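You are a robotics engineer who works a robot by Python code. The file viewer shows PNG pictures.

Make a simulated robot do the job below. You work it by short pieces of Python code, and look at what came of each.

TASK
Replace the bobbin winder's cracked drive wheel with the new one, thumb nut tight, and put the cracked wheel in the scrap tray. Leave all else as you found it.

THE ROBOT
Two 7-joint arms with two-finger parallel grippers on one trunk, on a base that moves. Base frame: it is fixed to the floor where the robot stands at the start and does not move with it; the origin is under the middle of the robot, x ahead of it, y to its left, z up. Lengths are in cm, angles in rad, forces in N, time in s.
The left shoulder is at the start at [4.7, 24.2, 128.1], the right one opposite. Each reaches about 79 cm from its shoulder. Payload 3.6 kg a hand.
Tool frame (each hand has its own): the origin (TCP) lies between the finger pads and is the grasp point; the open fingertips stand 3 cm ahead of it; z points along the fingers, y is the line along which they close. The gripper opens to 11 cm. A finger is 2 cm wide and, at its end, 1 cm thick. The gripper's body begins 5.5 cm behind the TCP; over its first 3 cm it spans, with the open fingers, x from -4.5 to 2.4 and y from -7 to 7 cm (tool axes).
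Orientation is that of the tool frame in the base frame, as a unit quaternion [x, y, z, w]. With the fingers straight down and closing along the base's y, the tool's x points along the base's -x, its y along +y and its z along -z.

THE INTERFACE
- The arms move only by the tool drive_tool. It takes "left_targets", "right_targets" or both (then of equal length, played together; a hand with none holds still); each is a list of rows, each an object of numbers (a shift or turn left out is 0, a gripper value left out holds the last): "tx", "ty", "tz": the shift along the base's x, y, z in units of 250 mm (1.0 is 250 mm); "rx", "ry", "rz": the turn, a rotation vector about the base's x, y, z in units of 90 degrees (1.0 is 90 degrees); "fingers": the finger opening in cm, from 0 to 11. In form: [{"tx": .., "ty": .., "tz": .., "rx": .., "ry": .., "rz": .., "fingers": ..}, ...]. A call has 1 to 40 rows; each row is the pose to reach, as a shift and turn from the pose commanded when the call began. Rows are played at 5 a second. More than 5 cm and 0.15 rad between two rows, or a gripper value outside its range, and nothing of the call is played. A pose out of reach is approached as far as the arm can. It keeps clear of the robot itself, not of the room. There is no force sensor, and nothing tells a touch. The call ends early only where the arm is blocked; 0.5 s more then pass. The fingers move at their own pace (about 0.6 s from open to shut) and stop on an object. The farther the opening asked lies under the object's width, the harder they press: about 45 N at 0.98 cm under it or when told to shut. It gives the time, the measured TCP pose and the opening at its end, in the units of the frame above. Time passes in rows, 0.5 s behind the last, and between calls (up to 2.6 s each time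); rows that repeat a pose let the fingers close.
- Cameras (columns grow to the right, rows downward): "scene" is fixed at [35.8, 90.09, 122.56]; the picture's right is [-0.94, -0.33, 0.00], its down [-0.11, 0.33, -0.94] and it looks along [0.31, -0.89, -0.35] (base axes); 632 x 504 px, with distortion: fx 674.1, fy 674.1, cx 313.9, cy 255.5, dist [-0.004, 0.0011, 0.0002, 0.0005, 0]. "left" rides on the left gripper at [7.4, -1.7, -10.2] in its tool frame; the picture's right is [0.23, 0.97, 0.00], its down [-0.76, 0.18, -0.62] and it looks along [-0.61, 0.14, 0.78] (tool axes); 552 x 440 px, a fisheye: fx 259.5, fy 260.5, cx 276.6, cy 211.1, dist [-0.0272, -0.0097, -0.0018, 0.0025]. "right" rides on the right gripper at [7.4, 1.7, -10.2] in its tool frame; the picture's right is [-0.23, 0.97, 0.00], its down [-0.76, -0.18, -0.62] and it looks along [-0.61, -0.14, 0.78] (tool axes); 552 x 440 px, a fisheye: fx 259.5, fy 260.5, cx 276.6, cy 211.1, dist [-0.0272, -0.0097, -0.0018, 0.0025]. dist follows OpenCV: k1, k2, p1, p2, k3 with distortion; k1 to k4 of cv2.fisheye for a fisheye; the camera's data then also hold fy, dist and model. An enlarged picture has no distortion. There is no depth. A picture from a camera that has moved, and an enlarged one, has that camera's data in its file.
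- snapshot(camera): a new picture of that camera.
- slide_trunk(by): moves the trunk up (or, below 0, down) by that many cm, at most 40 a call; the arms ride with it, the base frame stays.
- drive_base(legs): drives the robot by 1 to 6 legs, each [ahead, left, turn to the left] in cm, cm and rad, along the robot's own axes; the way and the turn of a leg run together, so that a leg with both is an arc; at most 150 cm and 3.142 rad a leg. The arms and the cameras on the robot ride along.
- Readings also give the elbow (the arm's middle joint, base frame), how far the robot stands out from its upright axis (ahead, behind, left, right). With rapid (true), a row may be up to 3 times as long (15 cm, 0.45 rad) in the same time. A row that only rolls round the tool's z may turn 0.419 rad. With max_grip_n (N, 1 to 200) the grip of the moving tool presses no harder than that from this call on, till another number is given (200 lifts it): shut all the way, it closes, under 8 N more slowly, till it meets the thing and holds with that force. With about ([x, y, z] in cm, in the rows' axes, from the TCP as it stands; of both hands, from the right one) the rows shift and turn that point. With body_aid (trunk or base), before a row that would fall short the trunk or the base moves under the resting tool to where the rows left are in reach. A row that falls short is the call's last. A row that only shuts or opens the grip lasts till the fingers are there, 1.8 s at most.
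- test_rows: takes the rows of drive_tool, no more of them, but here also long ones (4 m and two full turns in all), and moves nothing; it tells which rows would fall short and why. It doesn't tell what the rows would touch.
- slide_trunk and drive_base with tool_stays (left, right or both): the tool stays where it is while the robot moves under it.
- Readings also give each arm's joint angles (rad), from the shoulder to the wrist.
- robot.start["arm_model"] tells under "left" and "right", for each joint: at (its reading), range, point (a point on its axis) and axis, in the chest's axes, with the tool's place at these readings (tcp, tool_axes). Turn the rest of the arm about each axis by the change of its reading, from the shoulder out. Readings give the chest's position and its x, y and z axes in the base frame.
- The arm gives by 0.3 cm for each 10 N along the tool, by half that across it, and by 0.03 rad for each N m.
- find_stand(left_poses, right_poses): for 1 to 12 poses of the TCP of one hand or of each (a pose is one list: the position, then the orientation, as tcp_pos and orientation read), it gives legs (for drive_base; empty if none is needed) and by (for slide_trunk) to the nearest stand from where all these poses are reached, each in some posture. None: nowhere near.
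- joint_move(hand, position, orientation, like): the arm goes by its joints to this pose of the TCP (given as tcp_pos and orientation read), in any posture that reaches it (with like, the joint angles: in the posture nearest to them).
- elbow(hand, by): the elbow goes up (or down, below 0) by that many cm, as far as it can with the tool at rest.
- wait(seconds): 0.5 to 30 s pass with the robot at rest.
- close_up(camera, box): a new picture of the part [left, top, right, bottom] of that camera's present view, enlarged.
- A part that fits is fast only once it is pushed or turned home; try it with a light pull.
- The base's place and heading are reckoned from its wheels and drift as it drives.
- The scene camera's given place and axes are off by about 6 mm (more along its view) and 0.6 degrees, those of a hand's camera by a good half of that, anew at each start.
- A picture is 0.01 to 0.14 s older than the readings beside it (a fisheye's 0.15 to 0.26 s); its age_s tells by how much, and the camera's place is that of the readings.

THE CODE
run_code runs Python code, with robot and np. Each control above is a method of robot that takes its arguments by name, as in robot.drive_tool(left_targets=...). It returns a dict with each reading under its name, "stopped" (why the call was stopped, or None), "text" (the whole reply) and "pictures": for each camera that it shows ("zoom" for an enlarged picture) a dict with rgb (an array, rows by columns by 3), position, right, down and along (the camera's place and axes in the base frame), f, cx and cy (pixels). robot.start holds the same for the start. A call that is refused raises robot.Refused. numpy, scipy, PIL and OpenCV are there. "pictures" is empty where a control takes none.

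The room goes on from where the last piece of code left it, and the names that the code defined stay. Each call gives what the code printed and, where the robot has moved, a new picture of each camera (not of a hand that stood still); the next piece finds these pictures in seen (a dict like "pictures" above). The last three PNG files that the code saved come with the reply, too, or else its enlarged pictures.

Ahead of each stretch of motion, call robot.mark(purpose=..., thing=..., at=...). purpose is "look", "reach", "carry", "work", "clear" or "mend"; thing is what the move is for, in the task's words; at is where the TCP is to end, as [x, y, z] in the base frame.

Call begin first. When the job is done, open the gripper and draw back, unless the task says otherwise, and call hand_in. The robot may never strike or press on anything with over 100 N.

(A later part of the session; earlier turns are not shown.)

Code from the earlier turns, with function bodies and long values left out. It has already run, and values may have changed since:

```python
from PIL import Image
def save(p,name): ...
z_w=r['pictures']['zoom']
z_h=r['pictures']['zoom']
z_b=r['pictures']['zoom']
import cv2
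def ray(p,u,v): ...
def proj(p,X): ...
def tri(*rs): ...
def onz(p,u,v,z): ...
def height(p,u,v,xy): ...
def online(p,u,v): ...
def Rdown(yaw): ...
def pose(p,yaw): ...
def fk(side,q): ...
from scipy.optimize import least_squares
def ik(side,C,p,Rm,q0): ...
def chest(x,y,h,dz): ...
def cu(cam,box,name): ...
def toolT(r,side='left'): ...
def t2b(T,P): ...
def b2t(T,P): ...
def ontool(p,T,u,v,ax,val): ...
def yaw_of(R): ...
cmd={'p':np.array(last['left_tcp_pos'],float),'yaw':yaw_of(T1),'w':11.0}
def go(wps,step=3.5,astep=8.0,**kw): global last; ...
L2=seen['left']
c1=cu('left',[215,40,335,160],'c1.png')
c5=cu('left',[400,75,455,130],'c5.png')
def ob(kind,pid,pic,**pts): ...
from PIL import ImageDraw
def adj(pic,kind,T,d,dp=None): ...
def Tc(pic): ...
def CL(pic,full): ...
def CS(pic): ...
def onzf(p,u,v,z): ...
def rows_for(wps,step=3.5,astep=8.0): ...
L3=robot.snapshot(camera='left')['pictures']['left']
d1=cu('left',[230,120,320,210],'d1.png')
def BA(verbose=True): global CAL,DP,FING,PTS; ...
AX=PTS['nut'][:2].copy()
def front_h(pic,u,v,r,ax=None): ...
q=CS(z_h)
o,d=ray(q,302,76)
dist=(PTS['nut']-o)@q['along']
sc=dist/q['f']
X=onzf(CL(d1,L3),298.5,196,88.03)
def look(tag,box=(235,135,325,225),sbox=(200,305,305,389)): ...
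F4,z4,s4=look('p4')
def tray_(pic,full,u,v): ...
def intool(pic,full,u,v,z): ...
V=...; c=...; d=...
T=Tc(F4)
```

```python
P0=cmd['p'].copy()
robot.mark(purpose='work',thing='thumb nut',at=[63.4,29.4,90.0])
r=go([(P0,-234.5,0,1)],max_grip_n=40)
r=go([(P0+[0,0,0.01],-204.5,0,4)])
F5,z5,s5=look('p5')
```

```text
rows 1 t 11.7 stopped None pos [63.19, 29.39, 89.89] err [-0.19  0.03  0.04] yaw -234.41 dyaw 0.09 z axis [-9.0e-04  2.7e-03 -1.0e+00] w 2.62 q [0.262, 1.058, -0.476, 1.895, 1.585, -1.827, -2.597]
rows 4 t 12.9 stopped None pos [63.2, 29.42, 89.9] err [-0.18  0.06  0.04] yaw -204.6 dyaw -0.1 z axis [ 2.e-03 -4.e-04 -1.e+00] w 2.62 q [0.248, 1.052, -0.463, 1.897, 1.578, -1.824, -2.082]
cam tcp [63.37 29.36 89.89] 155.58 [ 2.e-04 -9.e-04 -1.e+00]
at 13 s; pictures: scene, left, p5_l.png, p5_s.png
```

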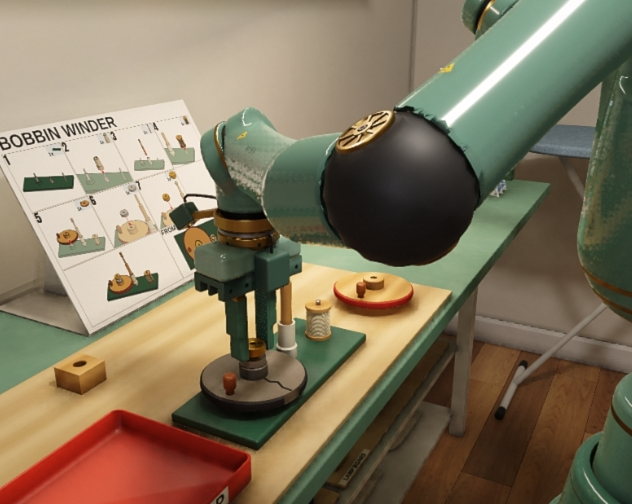

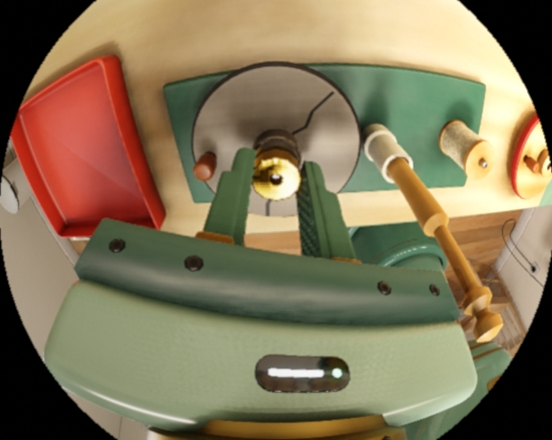

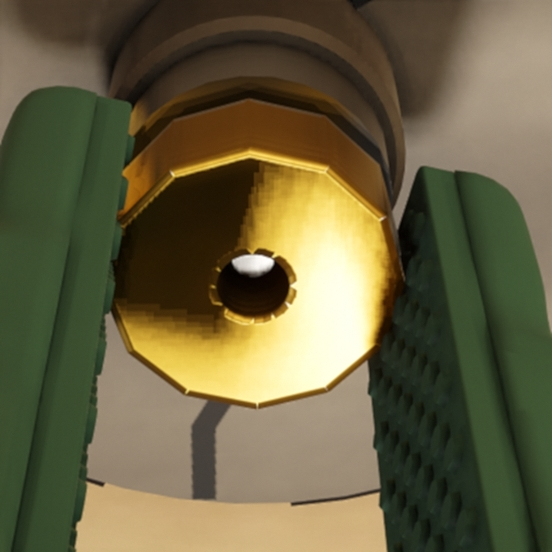

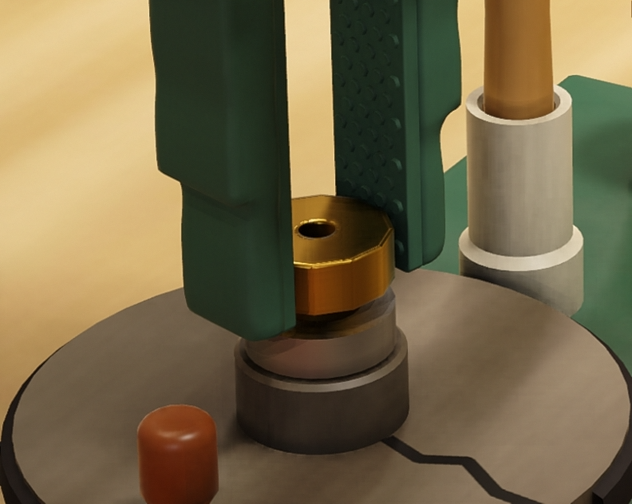

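```python
r=go([(P0+[0,0,0.09],-84.5,0)],astep=15)
F6,z6,s6=look('p6')
```

```text
rows 8 t 14.9 stopped None pos [63.16, 29.47, 89.95] err [-0.22  0.11  0.01] yaw -84.57 dyaw -0.07 z axis [-1.0e-04  2.8e-03 -1.0e+00] w 2.62 q [0.265, 1.065, -0.487, 1.897, 1.583, -1.817, 0.017]
cam tcp [63.34 29.55 90.07] -84.56 [-3.0e-04  1.2e-03 -1.0e+00]
at 15 s; pictures: scene, left, p6_l.png, p6_s.png
```

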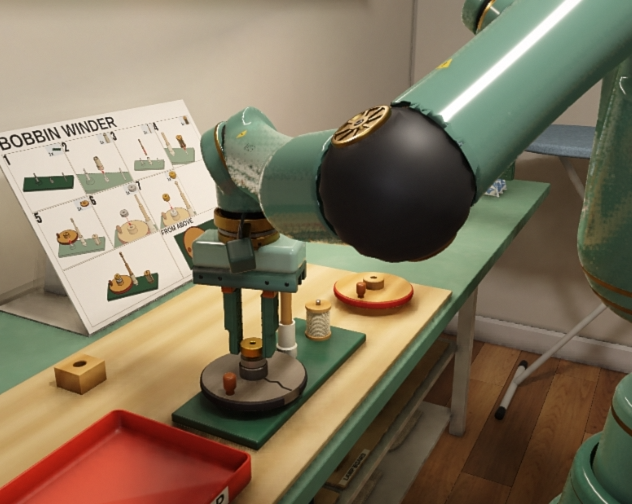

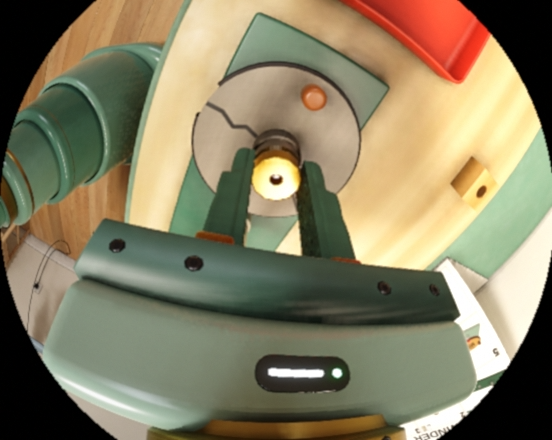

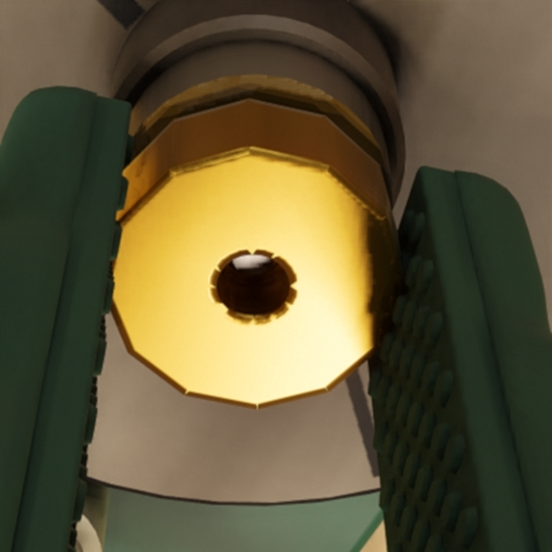

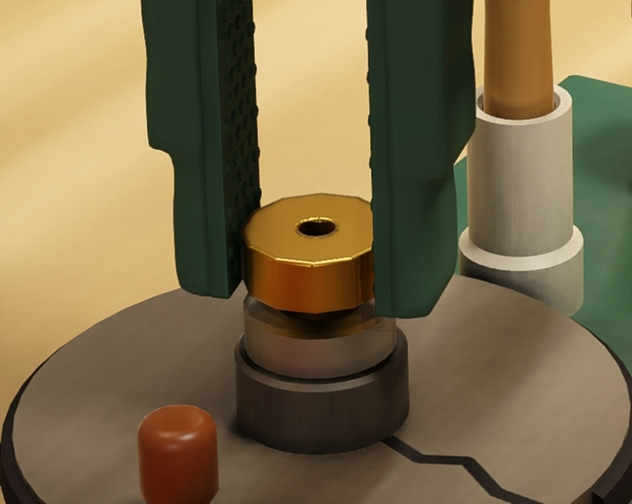

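```python
r=go([(P0+[0,0,0.14],35.5,0)],astep=20)
F7,z7,s7=look('p7')
def shift(a,b,box):
    A=cv2.cvtColor(a['rgb'],cv2.COLOR_RGB2GRAY).astype(np.float32);B=cv2.cvtColor(b['rgb'],cv2.COLOR_RGB2GRAY).astype(np.float32)
    l,t,r_,bt=box; tp=A[t:bt,l:r_]; m=cv2.matchTemplate(B[max(0,t-60):bt+20,l-15:r_+15],tp,cv2.TM_CCOEFF_NORMED); _,mx,_,(x,y)=cv2.minMaxLoc(m)
    def sub(a,b,c): return 0.5*(a-c)/(a-2*b+c)
    return round(x+sub(*m[y,x-1:x+2])-15,2), round(y+sub(*m[y-1:y+2,x])-(t-max(0,t-60)),2), round(mx,2)
for s in (s5,s6,s7): print(shift(s4,s,(298,215,340,243)))
```

```text
rows 6 t 16.6 stopped None pos [62.99, 29.39, 89.98] err [-0.39  0.03 -0.01] yaw 35.64 dyaw 0.14 z axis [-0.0051 -0.0037 -1.    ] w 2.62 q [0.274, 1.075, -0.504, 1.894, 1.588, -1.796, 2.108]
cam tcp [63.33 29.33 90.07] 35.74 [-0.0038 -0.0022 -1.    ]
(np.float32(-0.54), np.float32(-0.29), 0.86)
(np.float32(0.03), np.float32(-2.03), 0.99)
(np.float32(2.08), np.float32(-17.21), 0.66)
at 17 s; pictures: scene, left, p7_l.png, p7_s.png
```

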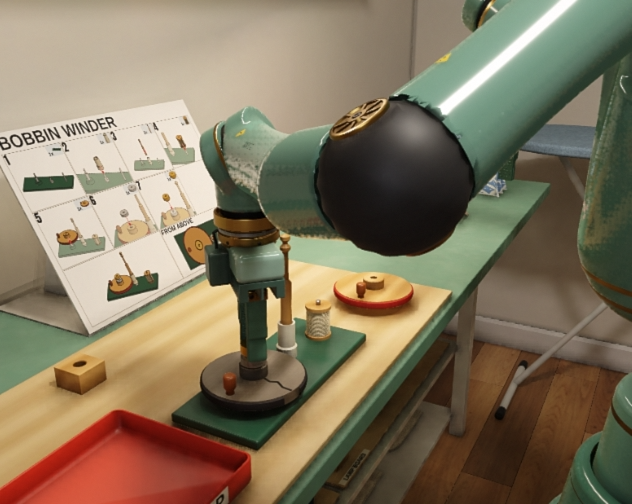

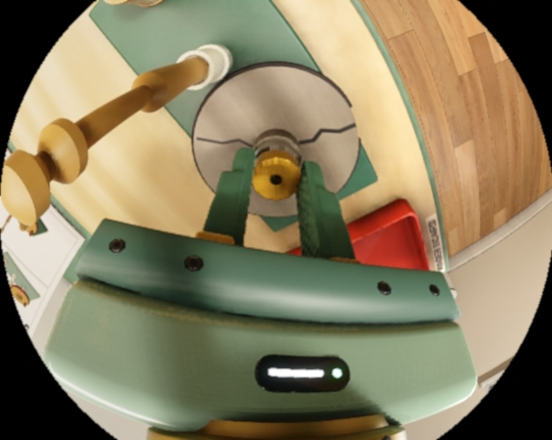

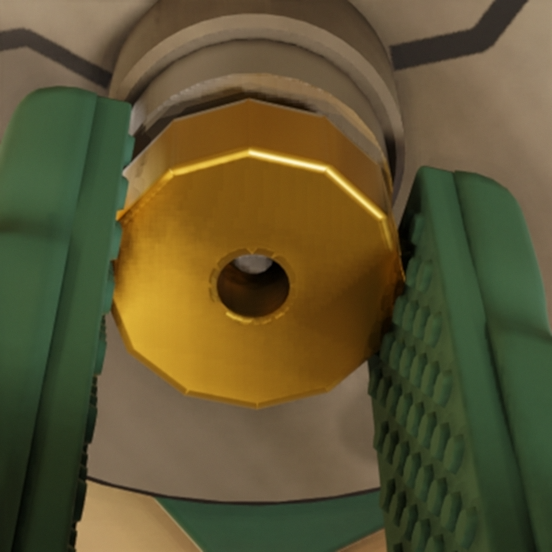

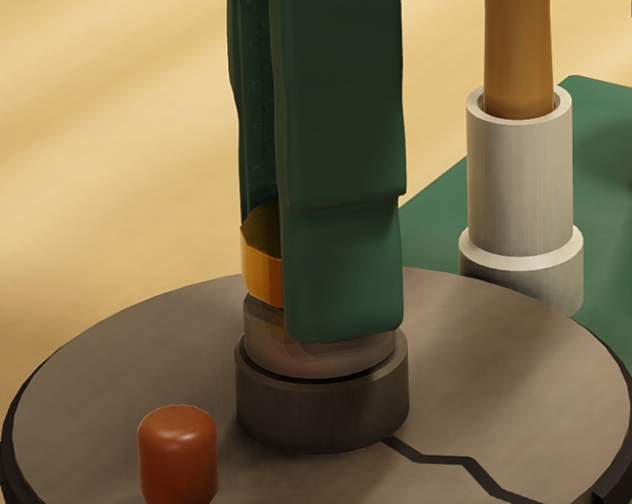

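```python
turned=270.0
def zt(t): return 0.1*t/360
robot.mark(purpose='work',thing='thumb nut',at=[63.4,29.4,90.1])
P1=P0+[0.03,0,0]
r=go([(cmd['p'],35.5,3.8,1),(P1+[0,0,zt(turned)],-234.5,3.8)],astep=22.5)
F8,z8,s8=look('p8'); print(shift(s4,s8,(298,215,340,243)))
```

```text
rows 13 t 19.9 stopped None pos [63.22, 29.44, 90.11] err [-0.19  0.08  0.19] yaw -235.03 dyaw -0.53 z axis [-9.0e-04 -1.8e-03 -1.0e+00] w 3.82 q [0.253, 1.056, -0.463, 1.899, 1.585, -1.831, -2.609]
cam tcp [63.26 29.38 90.14] 125.15 [-5.e-04  8.e-04 -1.e+00]
(np.float32(0.03), np.float32(-3.69), 0.98)
at 20 s; pictures: scene, left, p8_l.png, p8_s.png
```

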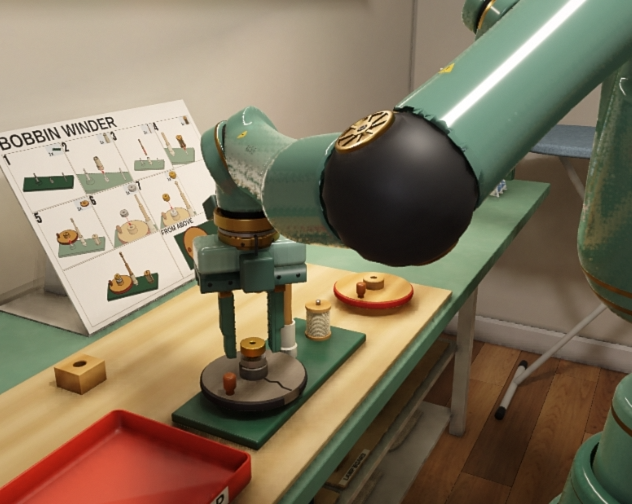

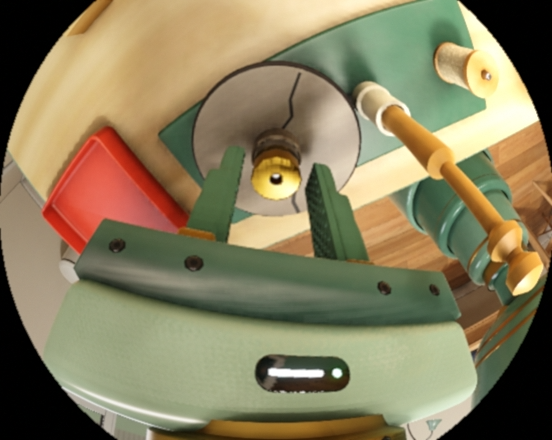

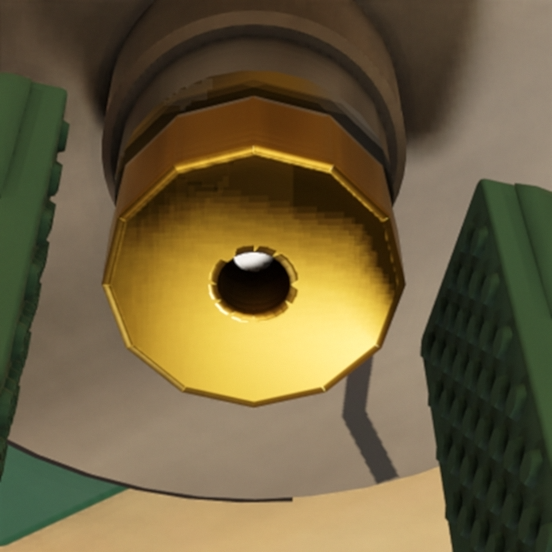

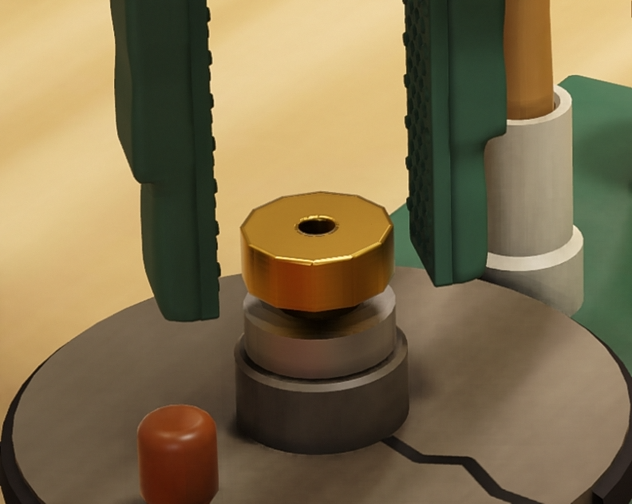

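```python
def stroke_off(regrip=True,pull=0.15):
    global turned
    w=[]
    if regrip: w=[(cmd['p'],35.5,3.8,1),(P1+[0,0,zt(turned)],-234.5,3.8),(P1+[0,0,zt(turned)],-234.5,3.8,1)]
    w+=[(P1+[0,0,zt(turned)],-234.5,0,1),(P1+[0,0,zt(turned+270)+pull],35.5,0)]
    r=go(w,astep=20.8); turned+=270
    F,z,s=look('st')
    print('turned',turned,'expected px',round(-(turned-270)/360*4.92,2),'nut',shift(s7,s,(243,222,280,300)),'hub in hand',shift(z7,z,(170,62,340,68)) if 0 else '')
    return F,z,s
F9,z9,s9=stroke_off(False)
```

```text
rows 14 t 23.3 stopped None pos [63.12, 29.3, 90.1] err [-0.29 -0.06 -0.05] yaw 35.53 dyaw 0.03 z axis [-6.3e-03  1.0e-04 -1.0e+00] w 2.62 q [0.284, 1.082, -0.513, 1.899, 1.597, -1.801, 2.114]
cam tcp [63.33 29.44 90.17] 35.6 [-6.e-03  5.e-04 -1.e+00]
turned 540.0 expected px -3.69 nut (np.float32(0.41), np.float32(-3.3), 0.99) hub in hand
at 23 s; pictures: scene, left, st_l.png, st_s.png
```

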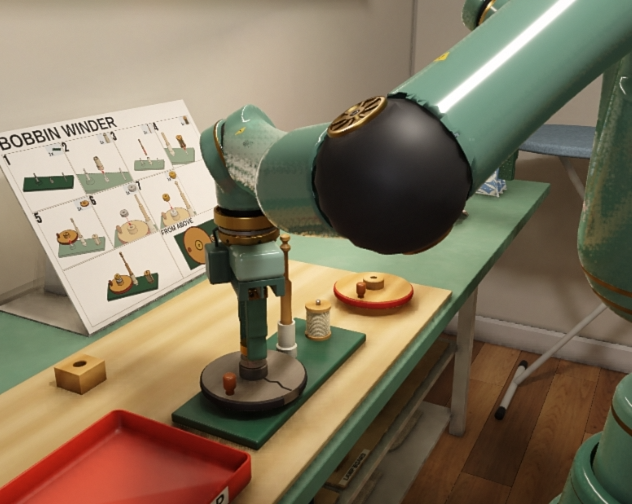

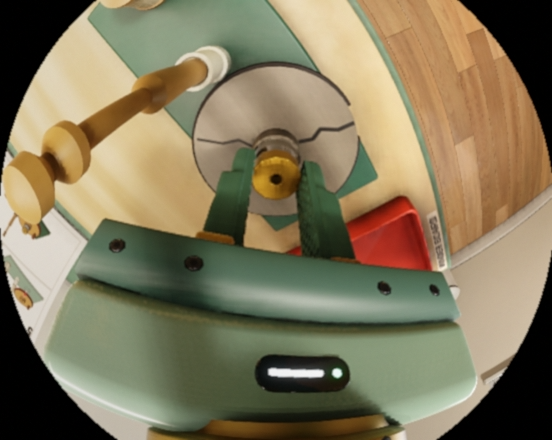

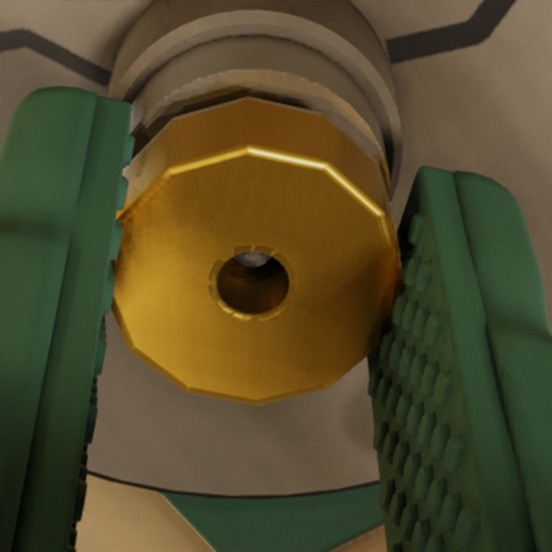

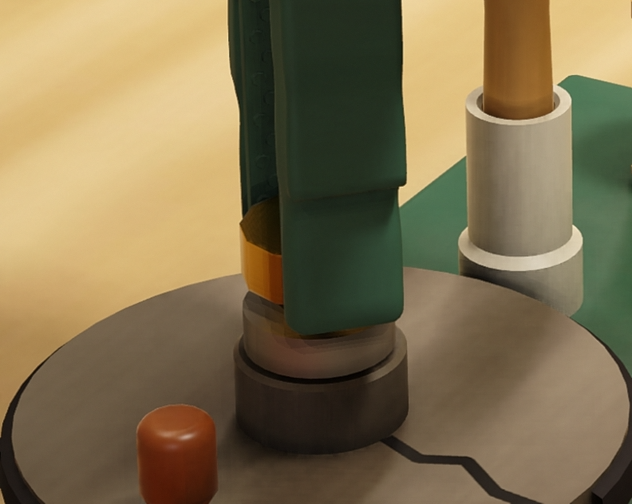

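```python
def basechk(s):
    return shift(s4,s,(460,75,590,135)),shift(s4,s,(130,400,230,470)),shift(s4,s,(440,225,600,285))
for s in (s6,s7,s8,s9): print(basechk(s))
```

```text
((np.float32(-0.08), np.float32(0.04), 0.76), (np.float32(0.05), np.float32(-0.08), 0.94), (np.float32(-0.29), np.float32(-0.14), 0.85))
Traceback (most recent call last):
  File "code33", line 4, in <module>
    for s in (s6,s7,s8,s9): print(basechk(s))
                                  ~~~~~~~^^^
  File "code33", line 3, in basechk
    return shift(s4,s,(460,75,590,135)),shift(s4,s,(130,400,230,470)),shift(s4,s,(440,225,600,285))
           ~~~~~^^^^^^^^^^^^^^^^^^^^^^^
  File "code30", line 8, in shift
    return round(x+sub(*m[y,x-1:x+2])-15,2), round(y+sub(*m[y-1:y+2,x])-(t-max(0,t-60)),2), round(mx,2)
                   ~~~^^^^^^^^^^^^^^^
TypeError: shift.<locals>.sub() missing 1 required positional argument: 'c'
at 23 s; pictures: none, as the robot has not moved
```

```python
def shift(a,b,box,up=40,mg=12):
    A=cv2.cvtColor(a['rgb'],cv2.COLOR_RGB2GRAY).astype(np.float32);B=cv2.cvtColor(b['rgb'],cv2.COLOR_RGB2GRAY).astype(np.float32)
    l,t,r_,bt=box; t0=max(0,t-up); m=cv2.matchTemplate(B[t0:bt+mg,l-mg:r_+mg],A[t:bt,l:r_],cv2.TM_CCOEFF_NORMED); _,mx,_,(x,y)=cv2.minMaxLoc(m)
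    def sub(v): return 0.5*(v[0]-v[2])/(v[0]-2*v[1]+v[2]) if len(v)==3 else 0
    return round(float(x+sub(m[y,max(x-1,0):x+2])-mg),2), round(float(y+sub(m[max(y-1,0):y+2,x])-(t-t0)),2), round(mx,2)
def basechk(s):
    return shift(s4,s,(550,65,610,130)),shift(s4,s,(130,400,230,470)),shift(s4,s,(520,225,600,285))
for s in (s6,s7,s8,s9): print(basechk(s))
```

```text
((0.09, -0.02, 1.0), (0.05, -0.08, 0.94), (0.08, -0.02, 1.0))
((0.05, -0.03, 1.0), (-0.25, -0.05, 0.79), (-0.01, -0.05, 1.0))
((0.01, -0.03, 1.0), (-0.11, -0.08, 1.0), (-0.0, -0.02, 1.0))
((-0.32, -0.04, 0.99), (-1.03, -0.08, 0.8), (-0.51, -0.05, 0.99))
at 23 s; pictures: none, as the robot has not moved
```

```python
F10,z10,s10=stroke_off(True,0.12); print(basechk(s10))
```

```text
rows 29 t 30.7 stopped None pos [63.15, 29.32, 90.07] err [-0.26 -0.04 -0.12] yaw 35.75 dyaw 0.25 z axis [-0.0051 -0.0037 -1.    ] w 2.62 q [0.283, 1.082, -0.511, 1.897, 1.595, -1.796, 2.114]
cam tcp [63.19 29.48 90.17] 35.92 [-0.0056 -0.0044 -1.    ]
turned 810.0 expected px -7.38 nut (-0.63, -7.07, 0.97) hub in hand 
((-0.85, -0.09, 1.0), (-1.89, -0.15, 0.79), (-1.0, -0.15, 0.99))
at 31 s; pictures: scene, st_l.png, st_s.png
```

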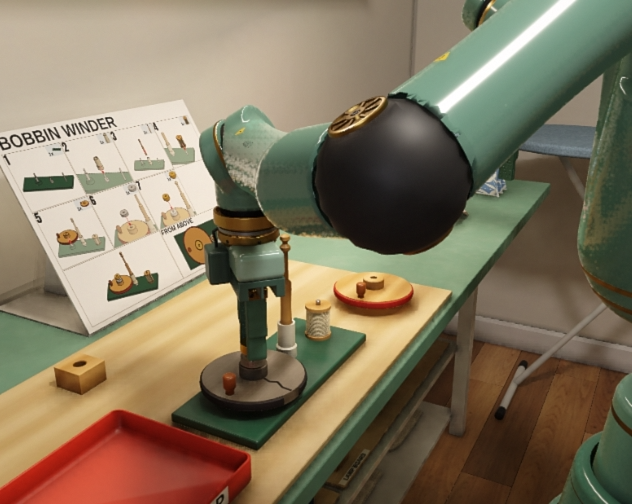

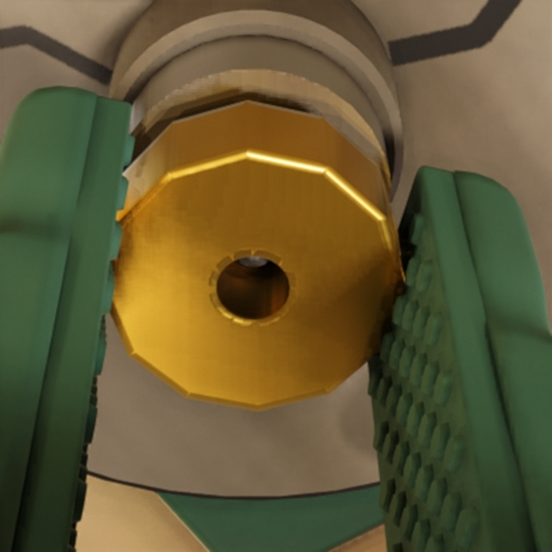

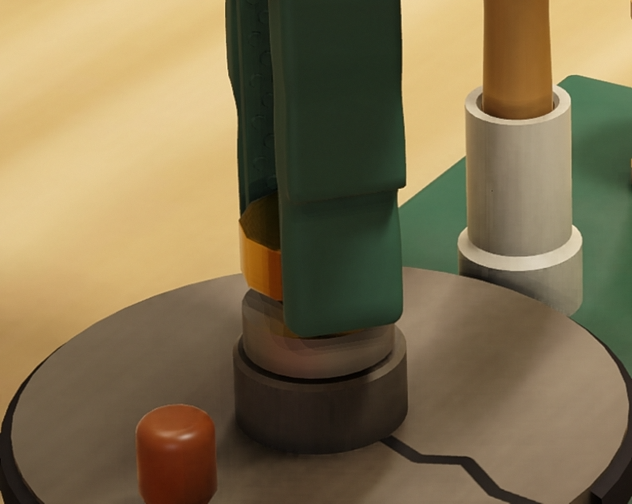

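```python
F11,z11,s11=stroke_off(True,0.2); print(basechk(s11))
```

```text
rows 29 t 37.6 stopped None pos [63.17, 29.31, 90.27] err [-0.24 -0.05 -0.08] yaw 35.53 dyaw 0.03 z axis [-0.0051 -0.0037 -1.    ] w 2.62 q [0.283, 1.084, -0.51, 1.901, 1.597, -1.799, 2.114]
cam tcp [63.43 29.35 90.19] 35.6 [-0.0035 -0.0031 -1.    ]
turned 1080.0 expected px -11.07 nut (-1.43, -10.74, 0.95) hub in hand 
((-1.05, -0.12, 1.0), (-2.39, -0.39, 0.79), (-1.27, -0.23, 0.99))
at 38 s; pictures: scene, st_l.png, st_s.png
```

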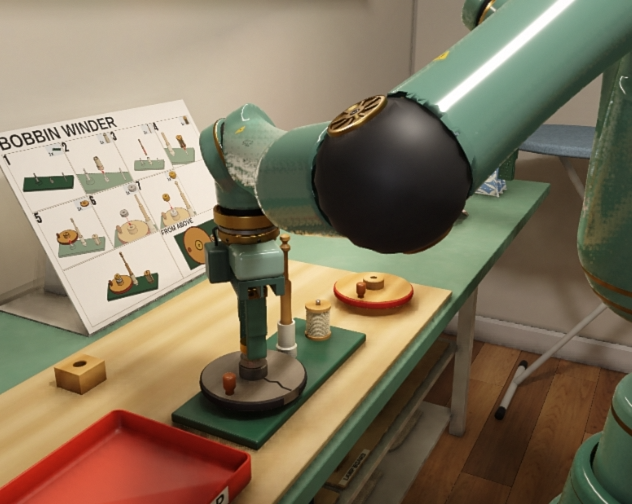

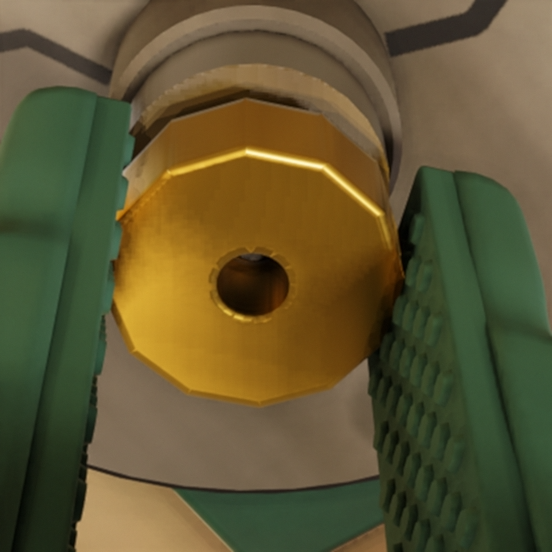

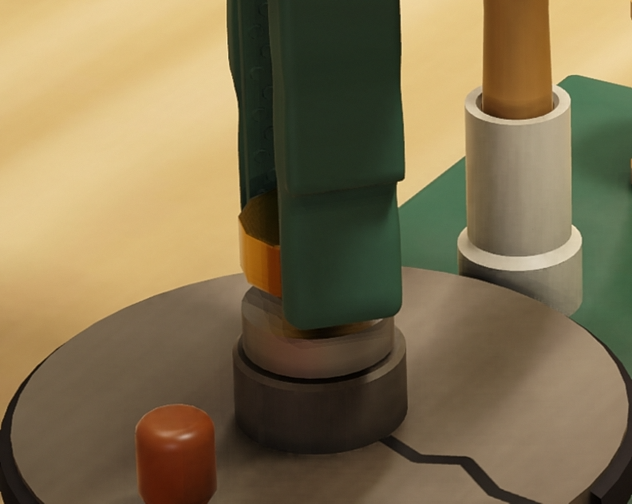

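```python
for i in range(3):
    F12,z12,s12=stroke_off(True,0.2); b=basechk(s12); print(b)
    dy=shift(s7,s12,(243,222,280,300))[1]
    if abs(dy+(turned-270)/360*4.92-0.35)>1.2 or abs(b[1][0])>6 or abs(b[1][1])>2: break
```

```text
rows 29 t 44.8 stopped None pos [63.17, 29.35, 90.27] err [-0.24 -0.01 -0.16] yaw 35.53 dyaw 0.03 z axis [-0.0025  0.0013 -1.    ] w 2.62 q [0.276, 1.075, -0.497, 1.899, 1.595, -1.813, 2.115]
cam tcp [63.36 29.34 90.39] 35.54 [-2.9e-03 -5.0e-04 -1.0e+00]
turned 1350.0 expected px -14.76 nut (-3.45, -15.61, 0.94) hub in hand 
((-1.21, -0.12, 0.99), (-2.6, -0.25, 0.8), (-1.43, -0.26, 0.99))
rows 29 t 52.0 stopped None pos [63.22, 29.29, 90.58] err [-0.19 -0.07  0.08] yaw 35.28 dyaw -0.22 z axis [-0.0013 -0.0025 -1.    ] w 2.62 q [0.293, 1.094, -0.52, 1.908, 1.604, -1.796, 2.117]
cam tcp [63.3  29.37 90.63] 35.43 [-0.0023 -0.0016 -1.    ]
turned 1620.0 expected px -18.45 nut (-7.67, -34.54, 0.9) hub in hand 
((-1.44, -0.11, 0.99), (-2.89, -0.32, 0.82), (-1.6, -0.15, 0.99))
at 52 s; pictures: scene, left, st_l.png, st_s.png
```

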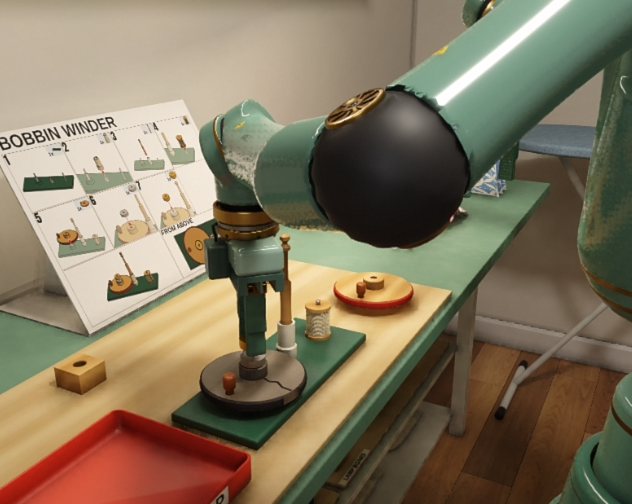

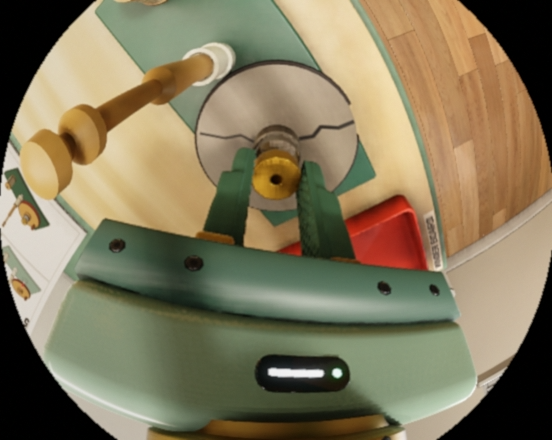

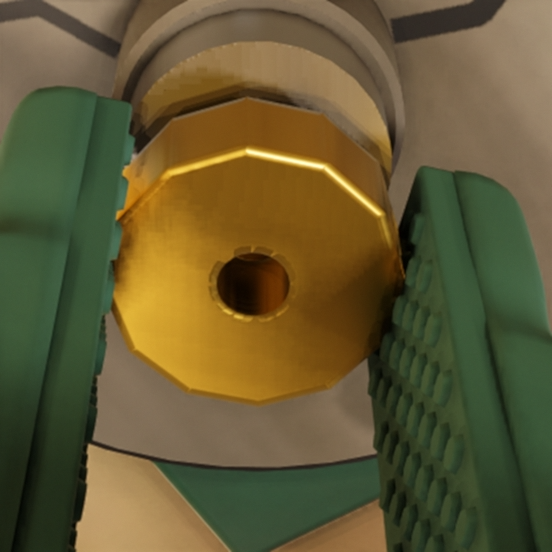

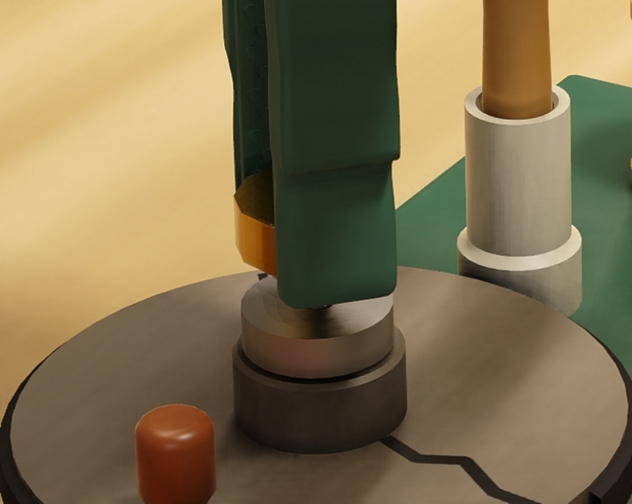

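```python
s_free,z_free,F_free,p_free=s12,z12,F12,cmd['p'].copy()
print(p_free)
print('block h',height(CS(z_b),281,390,onzf(CS(z_b),265,273,83.63)[:2]))
robot.mark(purpose='carry',thing='thumb nut',at=[76,33,84.3])
r=go([(p_free+[-0.04,0,1.0],35.5,0,2),(p_free+[0,0,2.2],35.5,0,1),([66,30.5,93.3],19.5,0),([72,32.3,92],-28.5,0),([75.5,33,88],-68.5,0),([76,33,85.0],-84.5,0,3)])
F13,z13,s13=look('p13',sbox=(110,330,215,414))
```

```text
[63.41 29.36 90.5 ]
block h (array([82.66, 34.75, 81.09]), np.float64(83.2))
rows 19 t 56.3 stopped None pos [75.8, 32.9, 85.06] err [-0.2  -0.1   0.06] yaw -84.73 dyaw -0.23 z axis [ 0.0011  0.0071 -1.    ] w 2.62 q [0.586, 0.791, -0.492, 1.164, 1.433, -1.749, -0.511]
cam tcp [76.06 33.02 85.15] -84.75 [ 9.0e-04  5.3e-03 -1.0e+00]
at 56 s; pictures: scene, left, p13_l.png, p13_s.png
```

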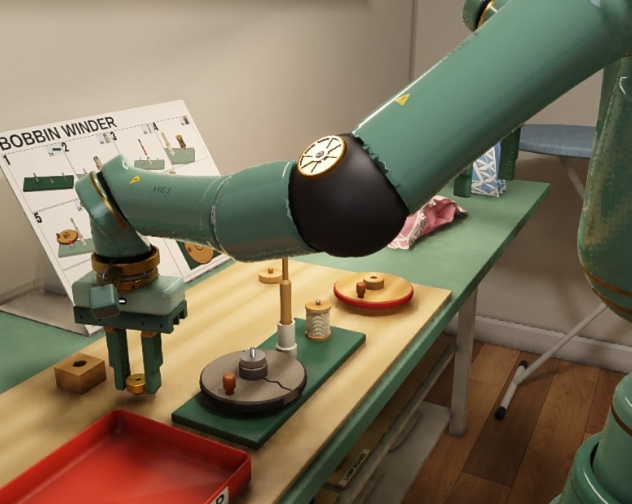

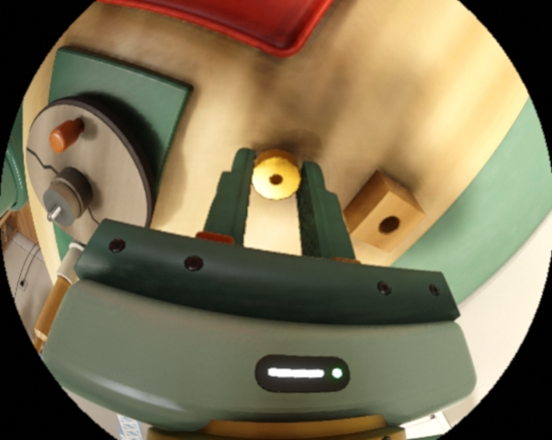

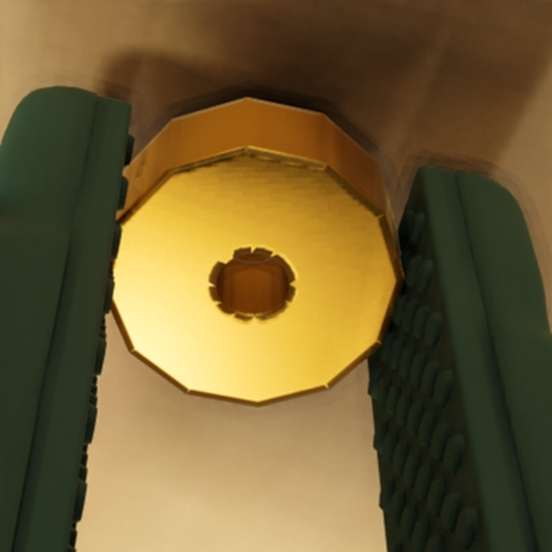

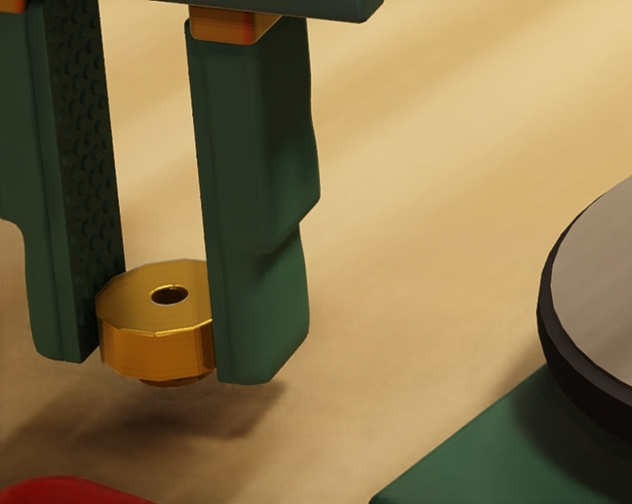

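```python
g1=cu('left',[335,160,435,260],'g1.png'); g2=cu('scene',[200,305,305,389],'g2.png'); g3=cu('left',[20,150,110,240],'g3.png')
```

```text
at 56 s; pictures: g1.png, g2.png, g3.png
```

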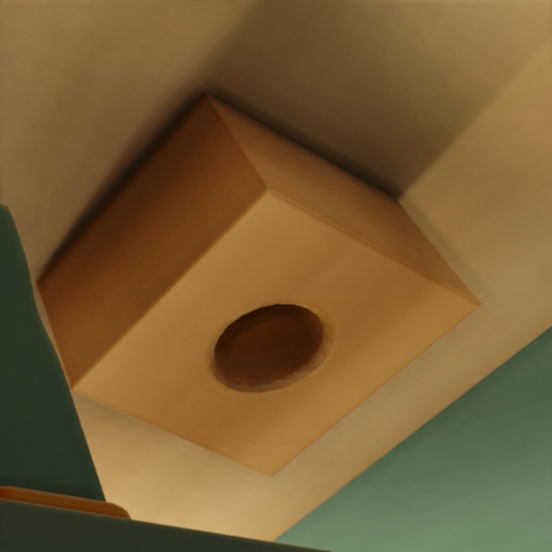

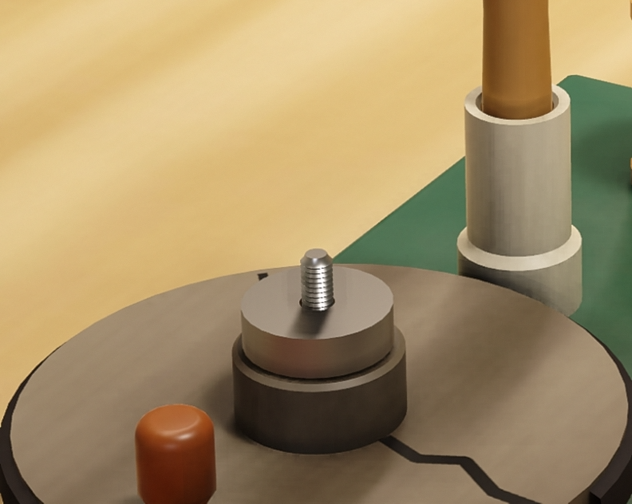

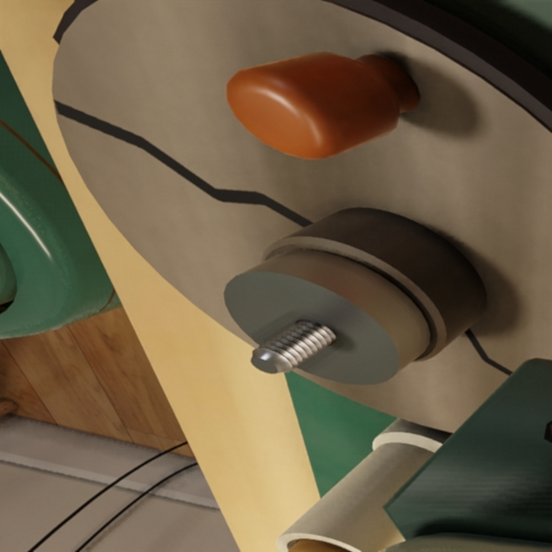

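```python
G1=CL(g1,F13)
print('corner a',tri(ray(G1,207,94),ray(CL(c5,L2),196,181),ray(CS(z_b),281,390)))
print('corner b',tri(ray(G1,37,285),ray(CL(c5,L2),85,372),ray(CS(z_b),432,295)))
print('corner c',tri(ray(G1,399,199),ray(CS(z_b),132,340)))
print('top',tri(ray(G1,269,190),ray(CL(c5,L2),263,198),ray(CS(z_b),265,273)))
print('stud',tri(ray(CL(g3,F13),263,359),ray(CS(g2),316,253)))
r=go([([76,33,84.25],-84.5,0,3)])
F14,z14,s14=look('p14',sbox=(110,330,215,414)); print(shift(s13,s14,(145,280,195,310),up=5,mg=60))
```

```text
corner a (array([82.39, 34.92, 81.26]), [0.13, 0.11, 0.09])
corner b (array([81.7 , 31.07, 81.3 ]), [0.09, 0.06, 0.08])
corner c (array([86.5 , 34.07, 81.05]), [0.09, 0.09])
top (array([82.34, 34.91, 83.79]), [0.12, 0.09, 0.12])
stud (array([63.42, 29.5 , 87.51]), [0.1, 0.1])
rows 3 t 57.1 stopped None pos [75.86, 32.91, 84.36] err [-0.14 -0.09  0.11] yaw -84.73 dyaw -0.23 z axis [ 0.0011  0.0071 -1.    ] w 2.62 q [0.586, 0.778, -0.496, 1.14, 1.415, -1.726, -0.531]
cam tcp [75.92 32.96 84.42] -84.67 [ 5.0e-04  5.5e-03 -1.0e+00]
(2.93, 33.33, 0.98)
at 57 s; pictures: scene, left, p14_l.png, p14_s.png
```

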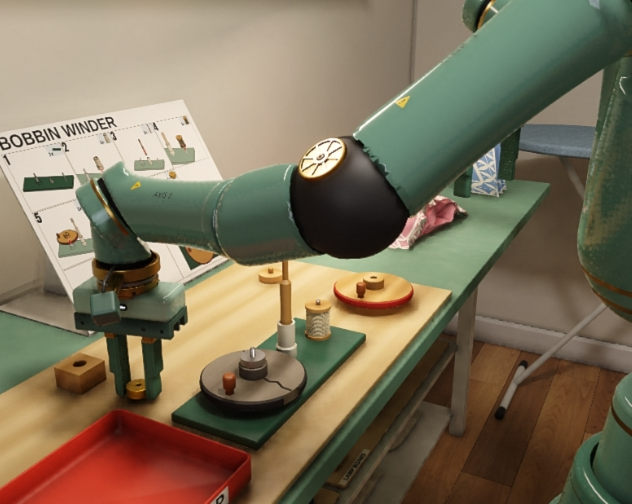

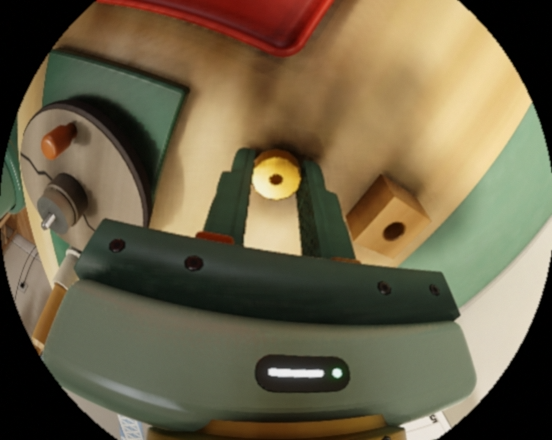

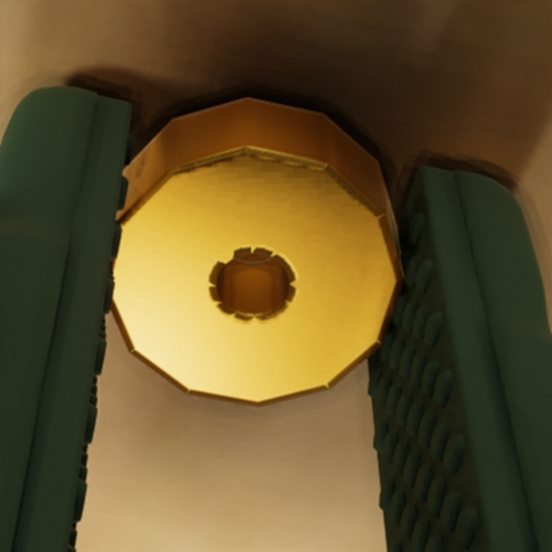

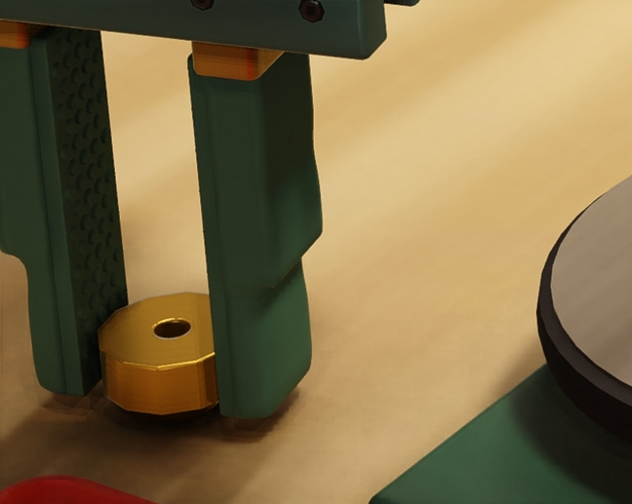

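```python
robot.mark(purpose='clear',thing='thumb nut',at=[76,33,87])
r=go([(cmd['p'],-84.5,3.9,1)])
s=cu('scene',(110,330,215,414),'rel.png'); print('nut after release',shift(s14,s,(145,312,198,345),up=12))
p_nut=cmd['p'].copy(); s_nutrest=s
robot.mark(purpose='reach',thing='spacer',at=[63.4,29.4,88.85])
r=go([([76,33,86.3],-84.5,3.9,1),([74.5,32.5,89.8],-84.5,3.9),([70,31.2,92.3],-84.5,3.9),([65,29.8,92.6],-84.5,3.9),([63.35,29.36,91.6],-84.5,3.9),([63.35,29.36,88.75],-84.5,3.9,3)])
F15,z15,s15=look('p15')
```

```text
rows 1 t 57.8 stopped None pos [75.85, 32.88, 84.35] err [-0.15 -0.12  0.1 ] yaw -84.73 dyaw -0.23 z axis [ 0.0011  0.0071 -1.    ] w 3.93 q [0.586, 0.778, -0.496, 1.138, 1.415, -1.726, -0.531]
nut after release (-0.56, 4.98, 0.99)
rows 11 t 60.4 stopped None pos [63.06, 29.36, 88.84] err [-0.29  0.    0.09] yaw -84.73 dyaw -0.23 z axis [-3.0e-04  5.6e-03 -1.0e+00] w 3.93 q [0.232, 1.021, -0.454, 1.873, 1.546, -1.827, -0.007]
cam tcp [63.29 29.38 88.8 ] -84.63 [ 6.0e-04  4.7e-03 -1.0e+00]
at 60 s; pictures: scene, left, rel.png, p15_l.png, p15_s.png
```

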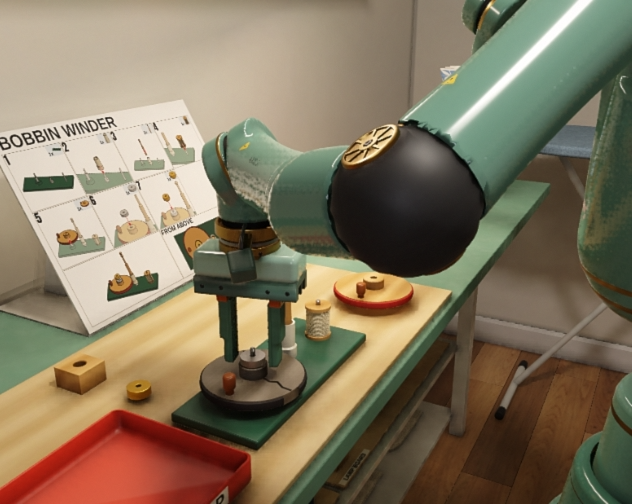

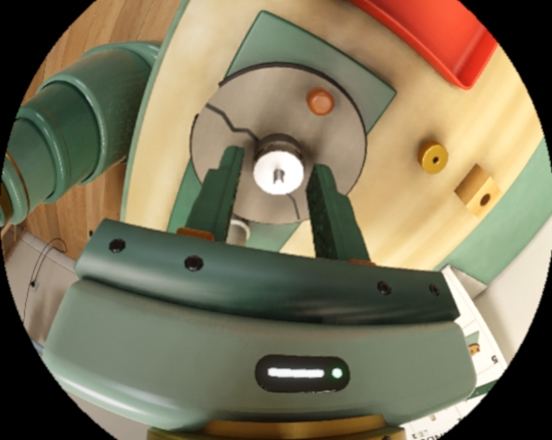

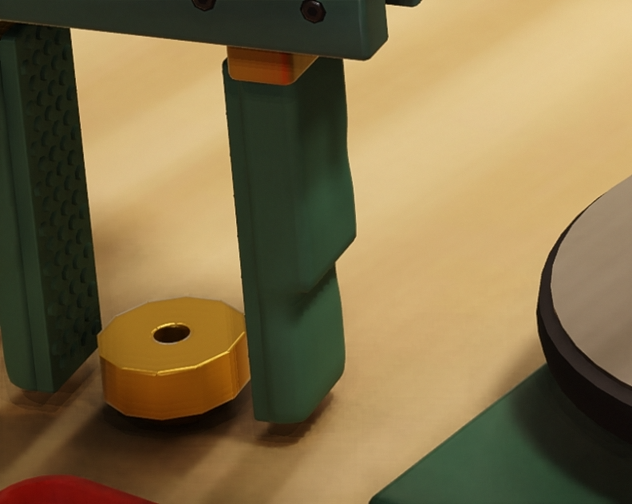

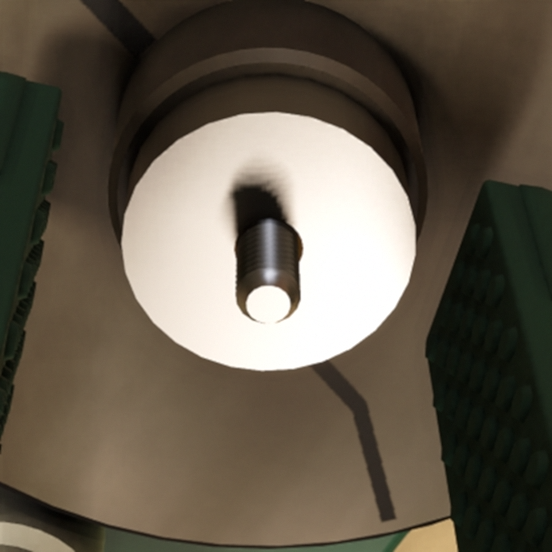

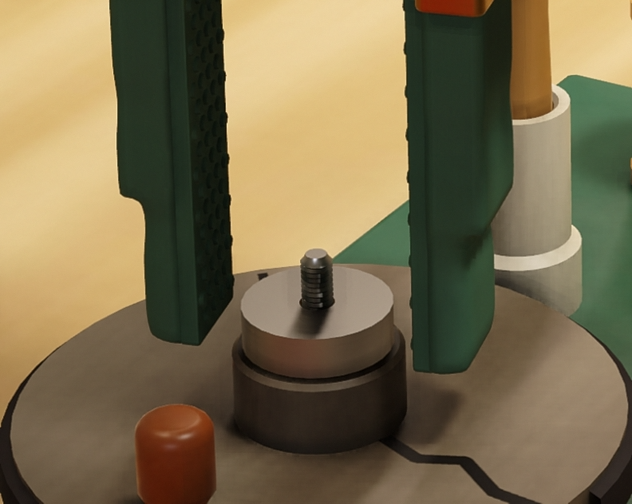

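```python
from scipy.ndimage import map_coordinates, gaussian_filter
def campic_tool(pic,full):
    # calibrated camera expressed in the tool frame
    q=CL(pic,full);T=Tc(full);o=dict(q);o['position']=b2t(T,q['position'])[0]
    for k in('right','down','along'): o[k]=q[k]@T[:3,:3]
    return o
def fitcirc(q,c,z,r,angs=None,w=0.15,fixr=False,name=None):
    # q: calibrated picture; circle in the plane z of q's frame
    im=gaussian_filter(q['rgb'].astype(float),(0.8,0.8,0)); c=np.array(c,float)
    angs=np.radians(np.arange(0,360,4) if angs is None else np.array(angs))
    for it in range(3):
        P=[]
        for a in angs:
            e=np.array([np.cos(a),np.sin(a)]); t=np.linspace(r-w,r+w,61); uv=proj(q,np.c_[c+t[:,None]*e,np.full(61,z)])
            if uv.min()<1 or uv[:,0].max()>im.shape[1]-2 or uv[:,1].max()>im.shape[0]-2: continue
            pr=np.stack([map_coordinates(im[...,k],[uv[:,1],uv[:,0]],order=1) for k in range(3)],1)
            g=np.linalg.norm(np.gradient(pr,axis=0),axis=1); g=gaussian_filter(g,1.0); i=np.argmax(g)
            if 0<i<60: P.append(c+t[i]*e)
        P=np.array(P)
        s=least_squares(lambda x:np.hypot(*(P-x[:2]).T)-(r if fixr else x[2]),[*c,r],loss='cauchy',f_scale=0.015)
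        c=s.x[:2]; r=r if fixr else s.x[2]; w=max(w*.6,.06)
    if name:
        I=Image.fromarray(q['rgb']);D=ImageDraw.Draw(I)
        for u,v in proj(q,np.c_[P,np.full(len(P),z)]): D.ellipse([u-1,v-1,u+1,v+1],fill=(0,255,0))
        I.save(name)
    return c.round(3),round(float(r),3),round(float(np.median(np.abs(s.fun))),3),len(P)
q=campic_tool(z15,F15)
for z in (2.15,2.25,2.35): print(z,fitcirc(q,(0,0.15),z,1.4,name='fit.png'))
print('stud',[intool(z15,F15,268,304,z).round(3) for z in (1.15,1.25,1.35)])
T=Tc(F15)
print(proj(CS(s15),t2b(T,[[.97,2.06,3],[-.97,2.06,3],[.97,-2.06,3]])).round(1),'obs (199,345) (233,297) (413,371)')
print('scene spacer top',fitcirc(CS(s15),AX,86.55,1.4,angs=np.r_[-60:20:4,-200:-80:4],name='fit2.png'))
```

```text
2.15 (array([0.164, 0.105]), 1.432, 0.021, 76)
2.25 (array([0.188, 0.087]), 1.371, 0.002, 90)
2.35 (array([0.132, 0.102]), 1.382, 0.002, 90)
stud [array([0.265, 0.054, 1.15 ]), array([0.204, 0.069, 1.25 ]), array([0.143, 0.085, 1.35 ])]
[[203.2 352.8]
 [237.5 303.3]
 [419.1 376.4]] obs (199,345) (233,297) (413,371)
scene spacer top (array([63.469, 29.394]), 1.41, 0.007, 47)
at 60 s; pictures: fit.png, fit2.png
```

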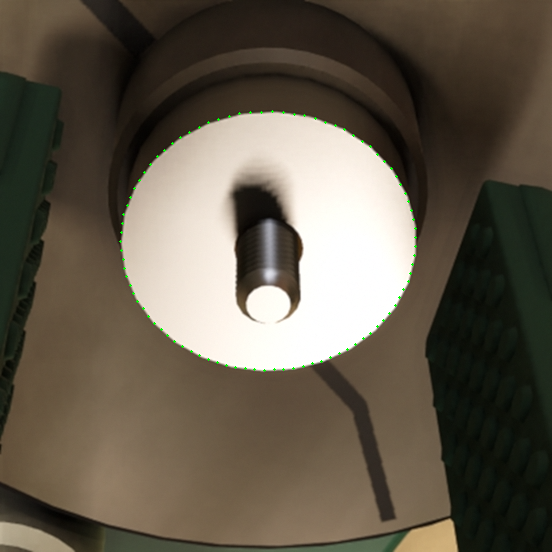

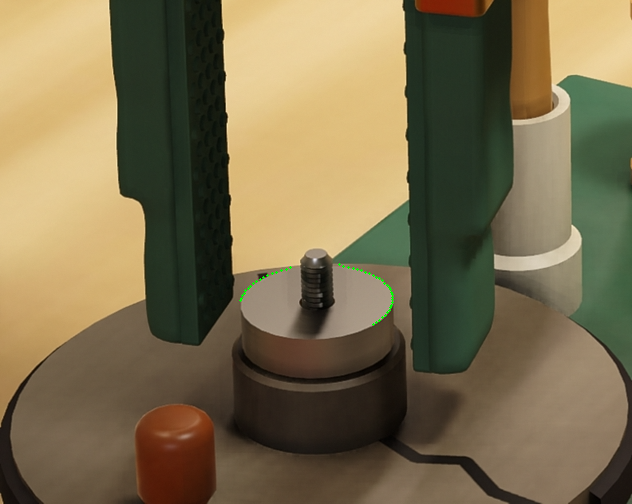

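```python
p_sp=np.array([63.45,29.45,88.68])
r=go([(p_sp,-84.5,3.3,1),(p_sp,-84.5,0,1)],max_grip_n=30)
F16,z16,s16=look('p16'); w16=cu('left',[185,55,375,245],'w16.png')
q=campic_tool(z16,F16); print(fitcirc(q,(0,0),2.3,1.39)); print('stud',intool(z16,F16,257,302,1.25)); print(basechk(s16))
```

```text
rows 2 t 61.8 stopped None pos [63.23, 29.44, 88.77] err [-0.22 -0.01  0.09] yaw -84.73 dyaw -0.23 z axis [-1.0e-04  2.8e-03 -1.0e+00] w 2.69 q [0.232, 1.021, -0.452, 1.866, 1.546, -1.82, -0.016]
cam tcp [63.31 29.45 88.79] -84.64 [-7.e-04 -2.e-04 -1.e+00]
(array([-0.045, -0.006]), 1.399, 0.004, 84)
stud [ 0.20233672 -0.02963451  1.25      ]
((-1.47, -0.1, 0.99), (-2.7, -0.47, 0.9), (-1.61, -0.16, 0.99))
at 62 s; pictures: scene, left, p16_l.png, p16_s.png, w16.png
```

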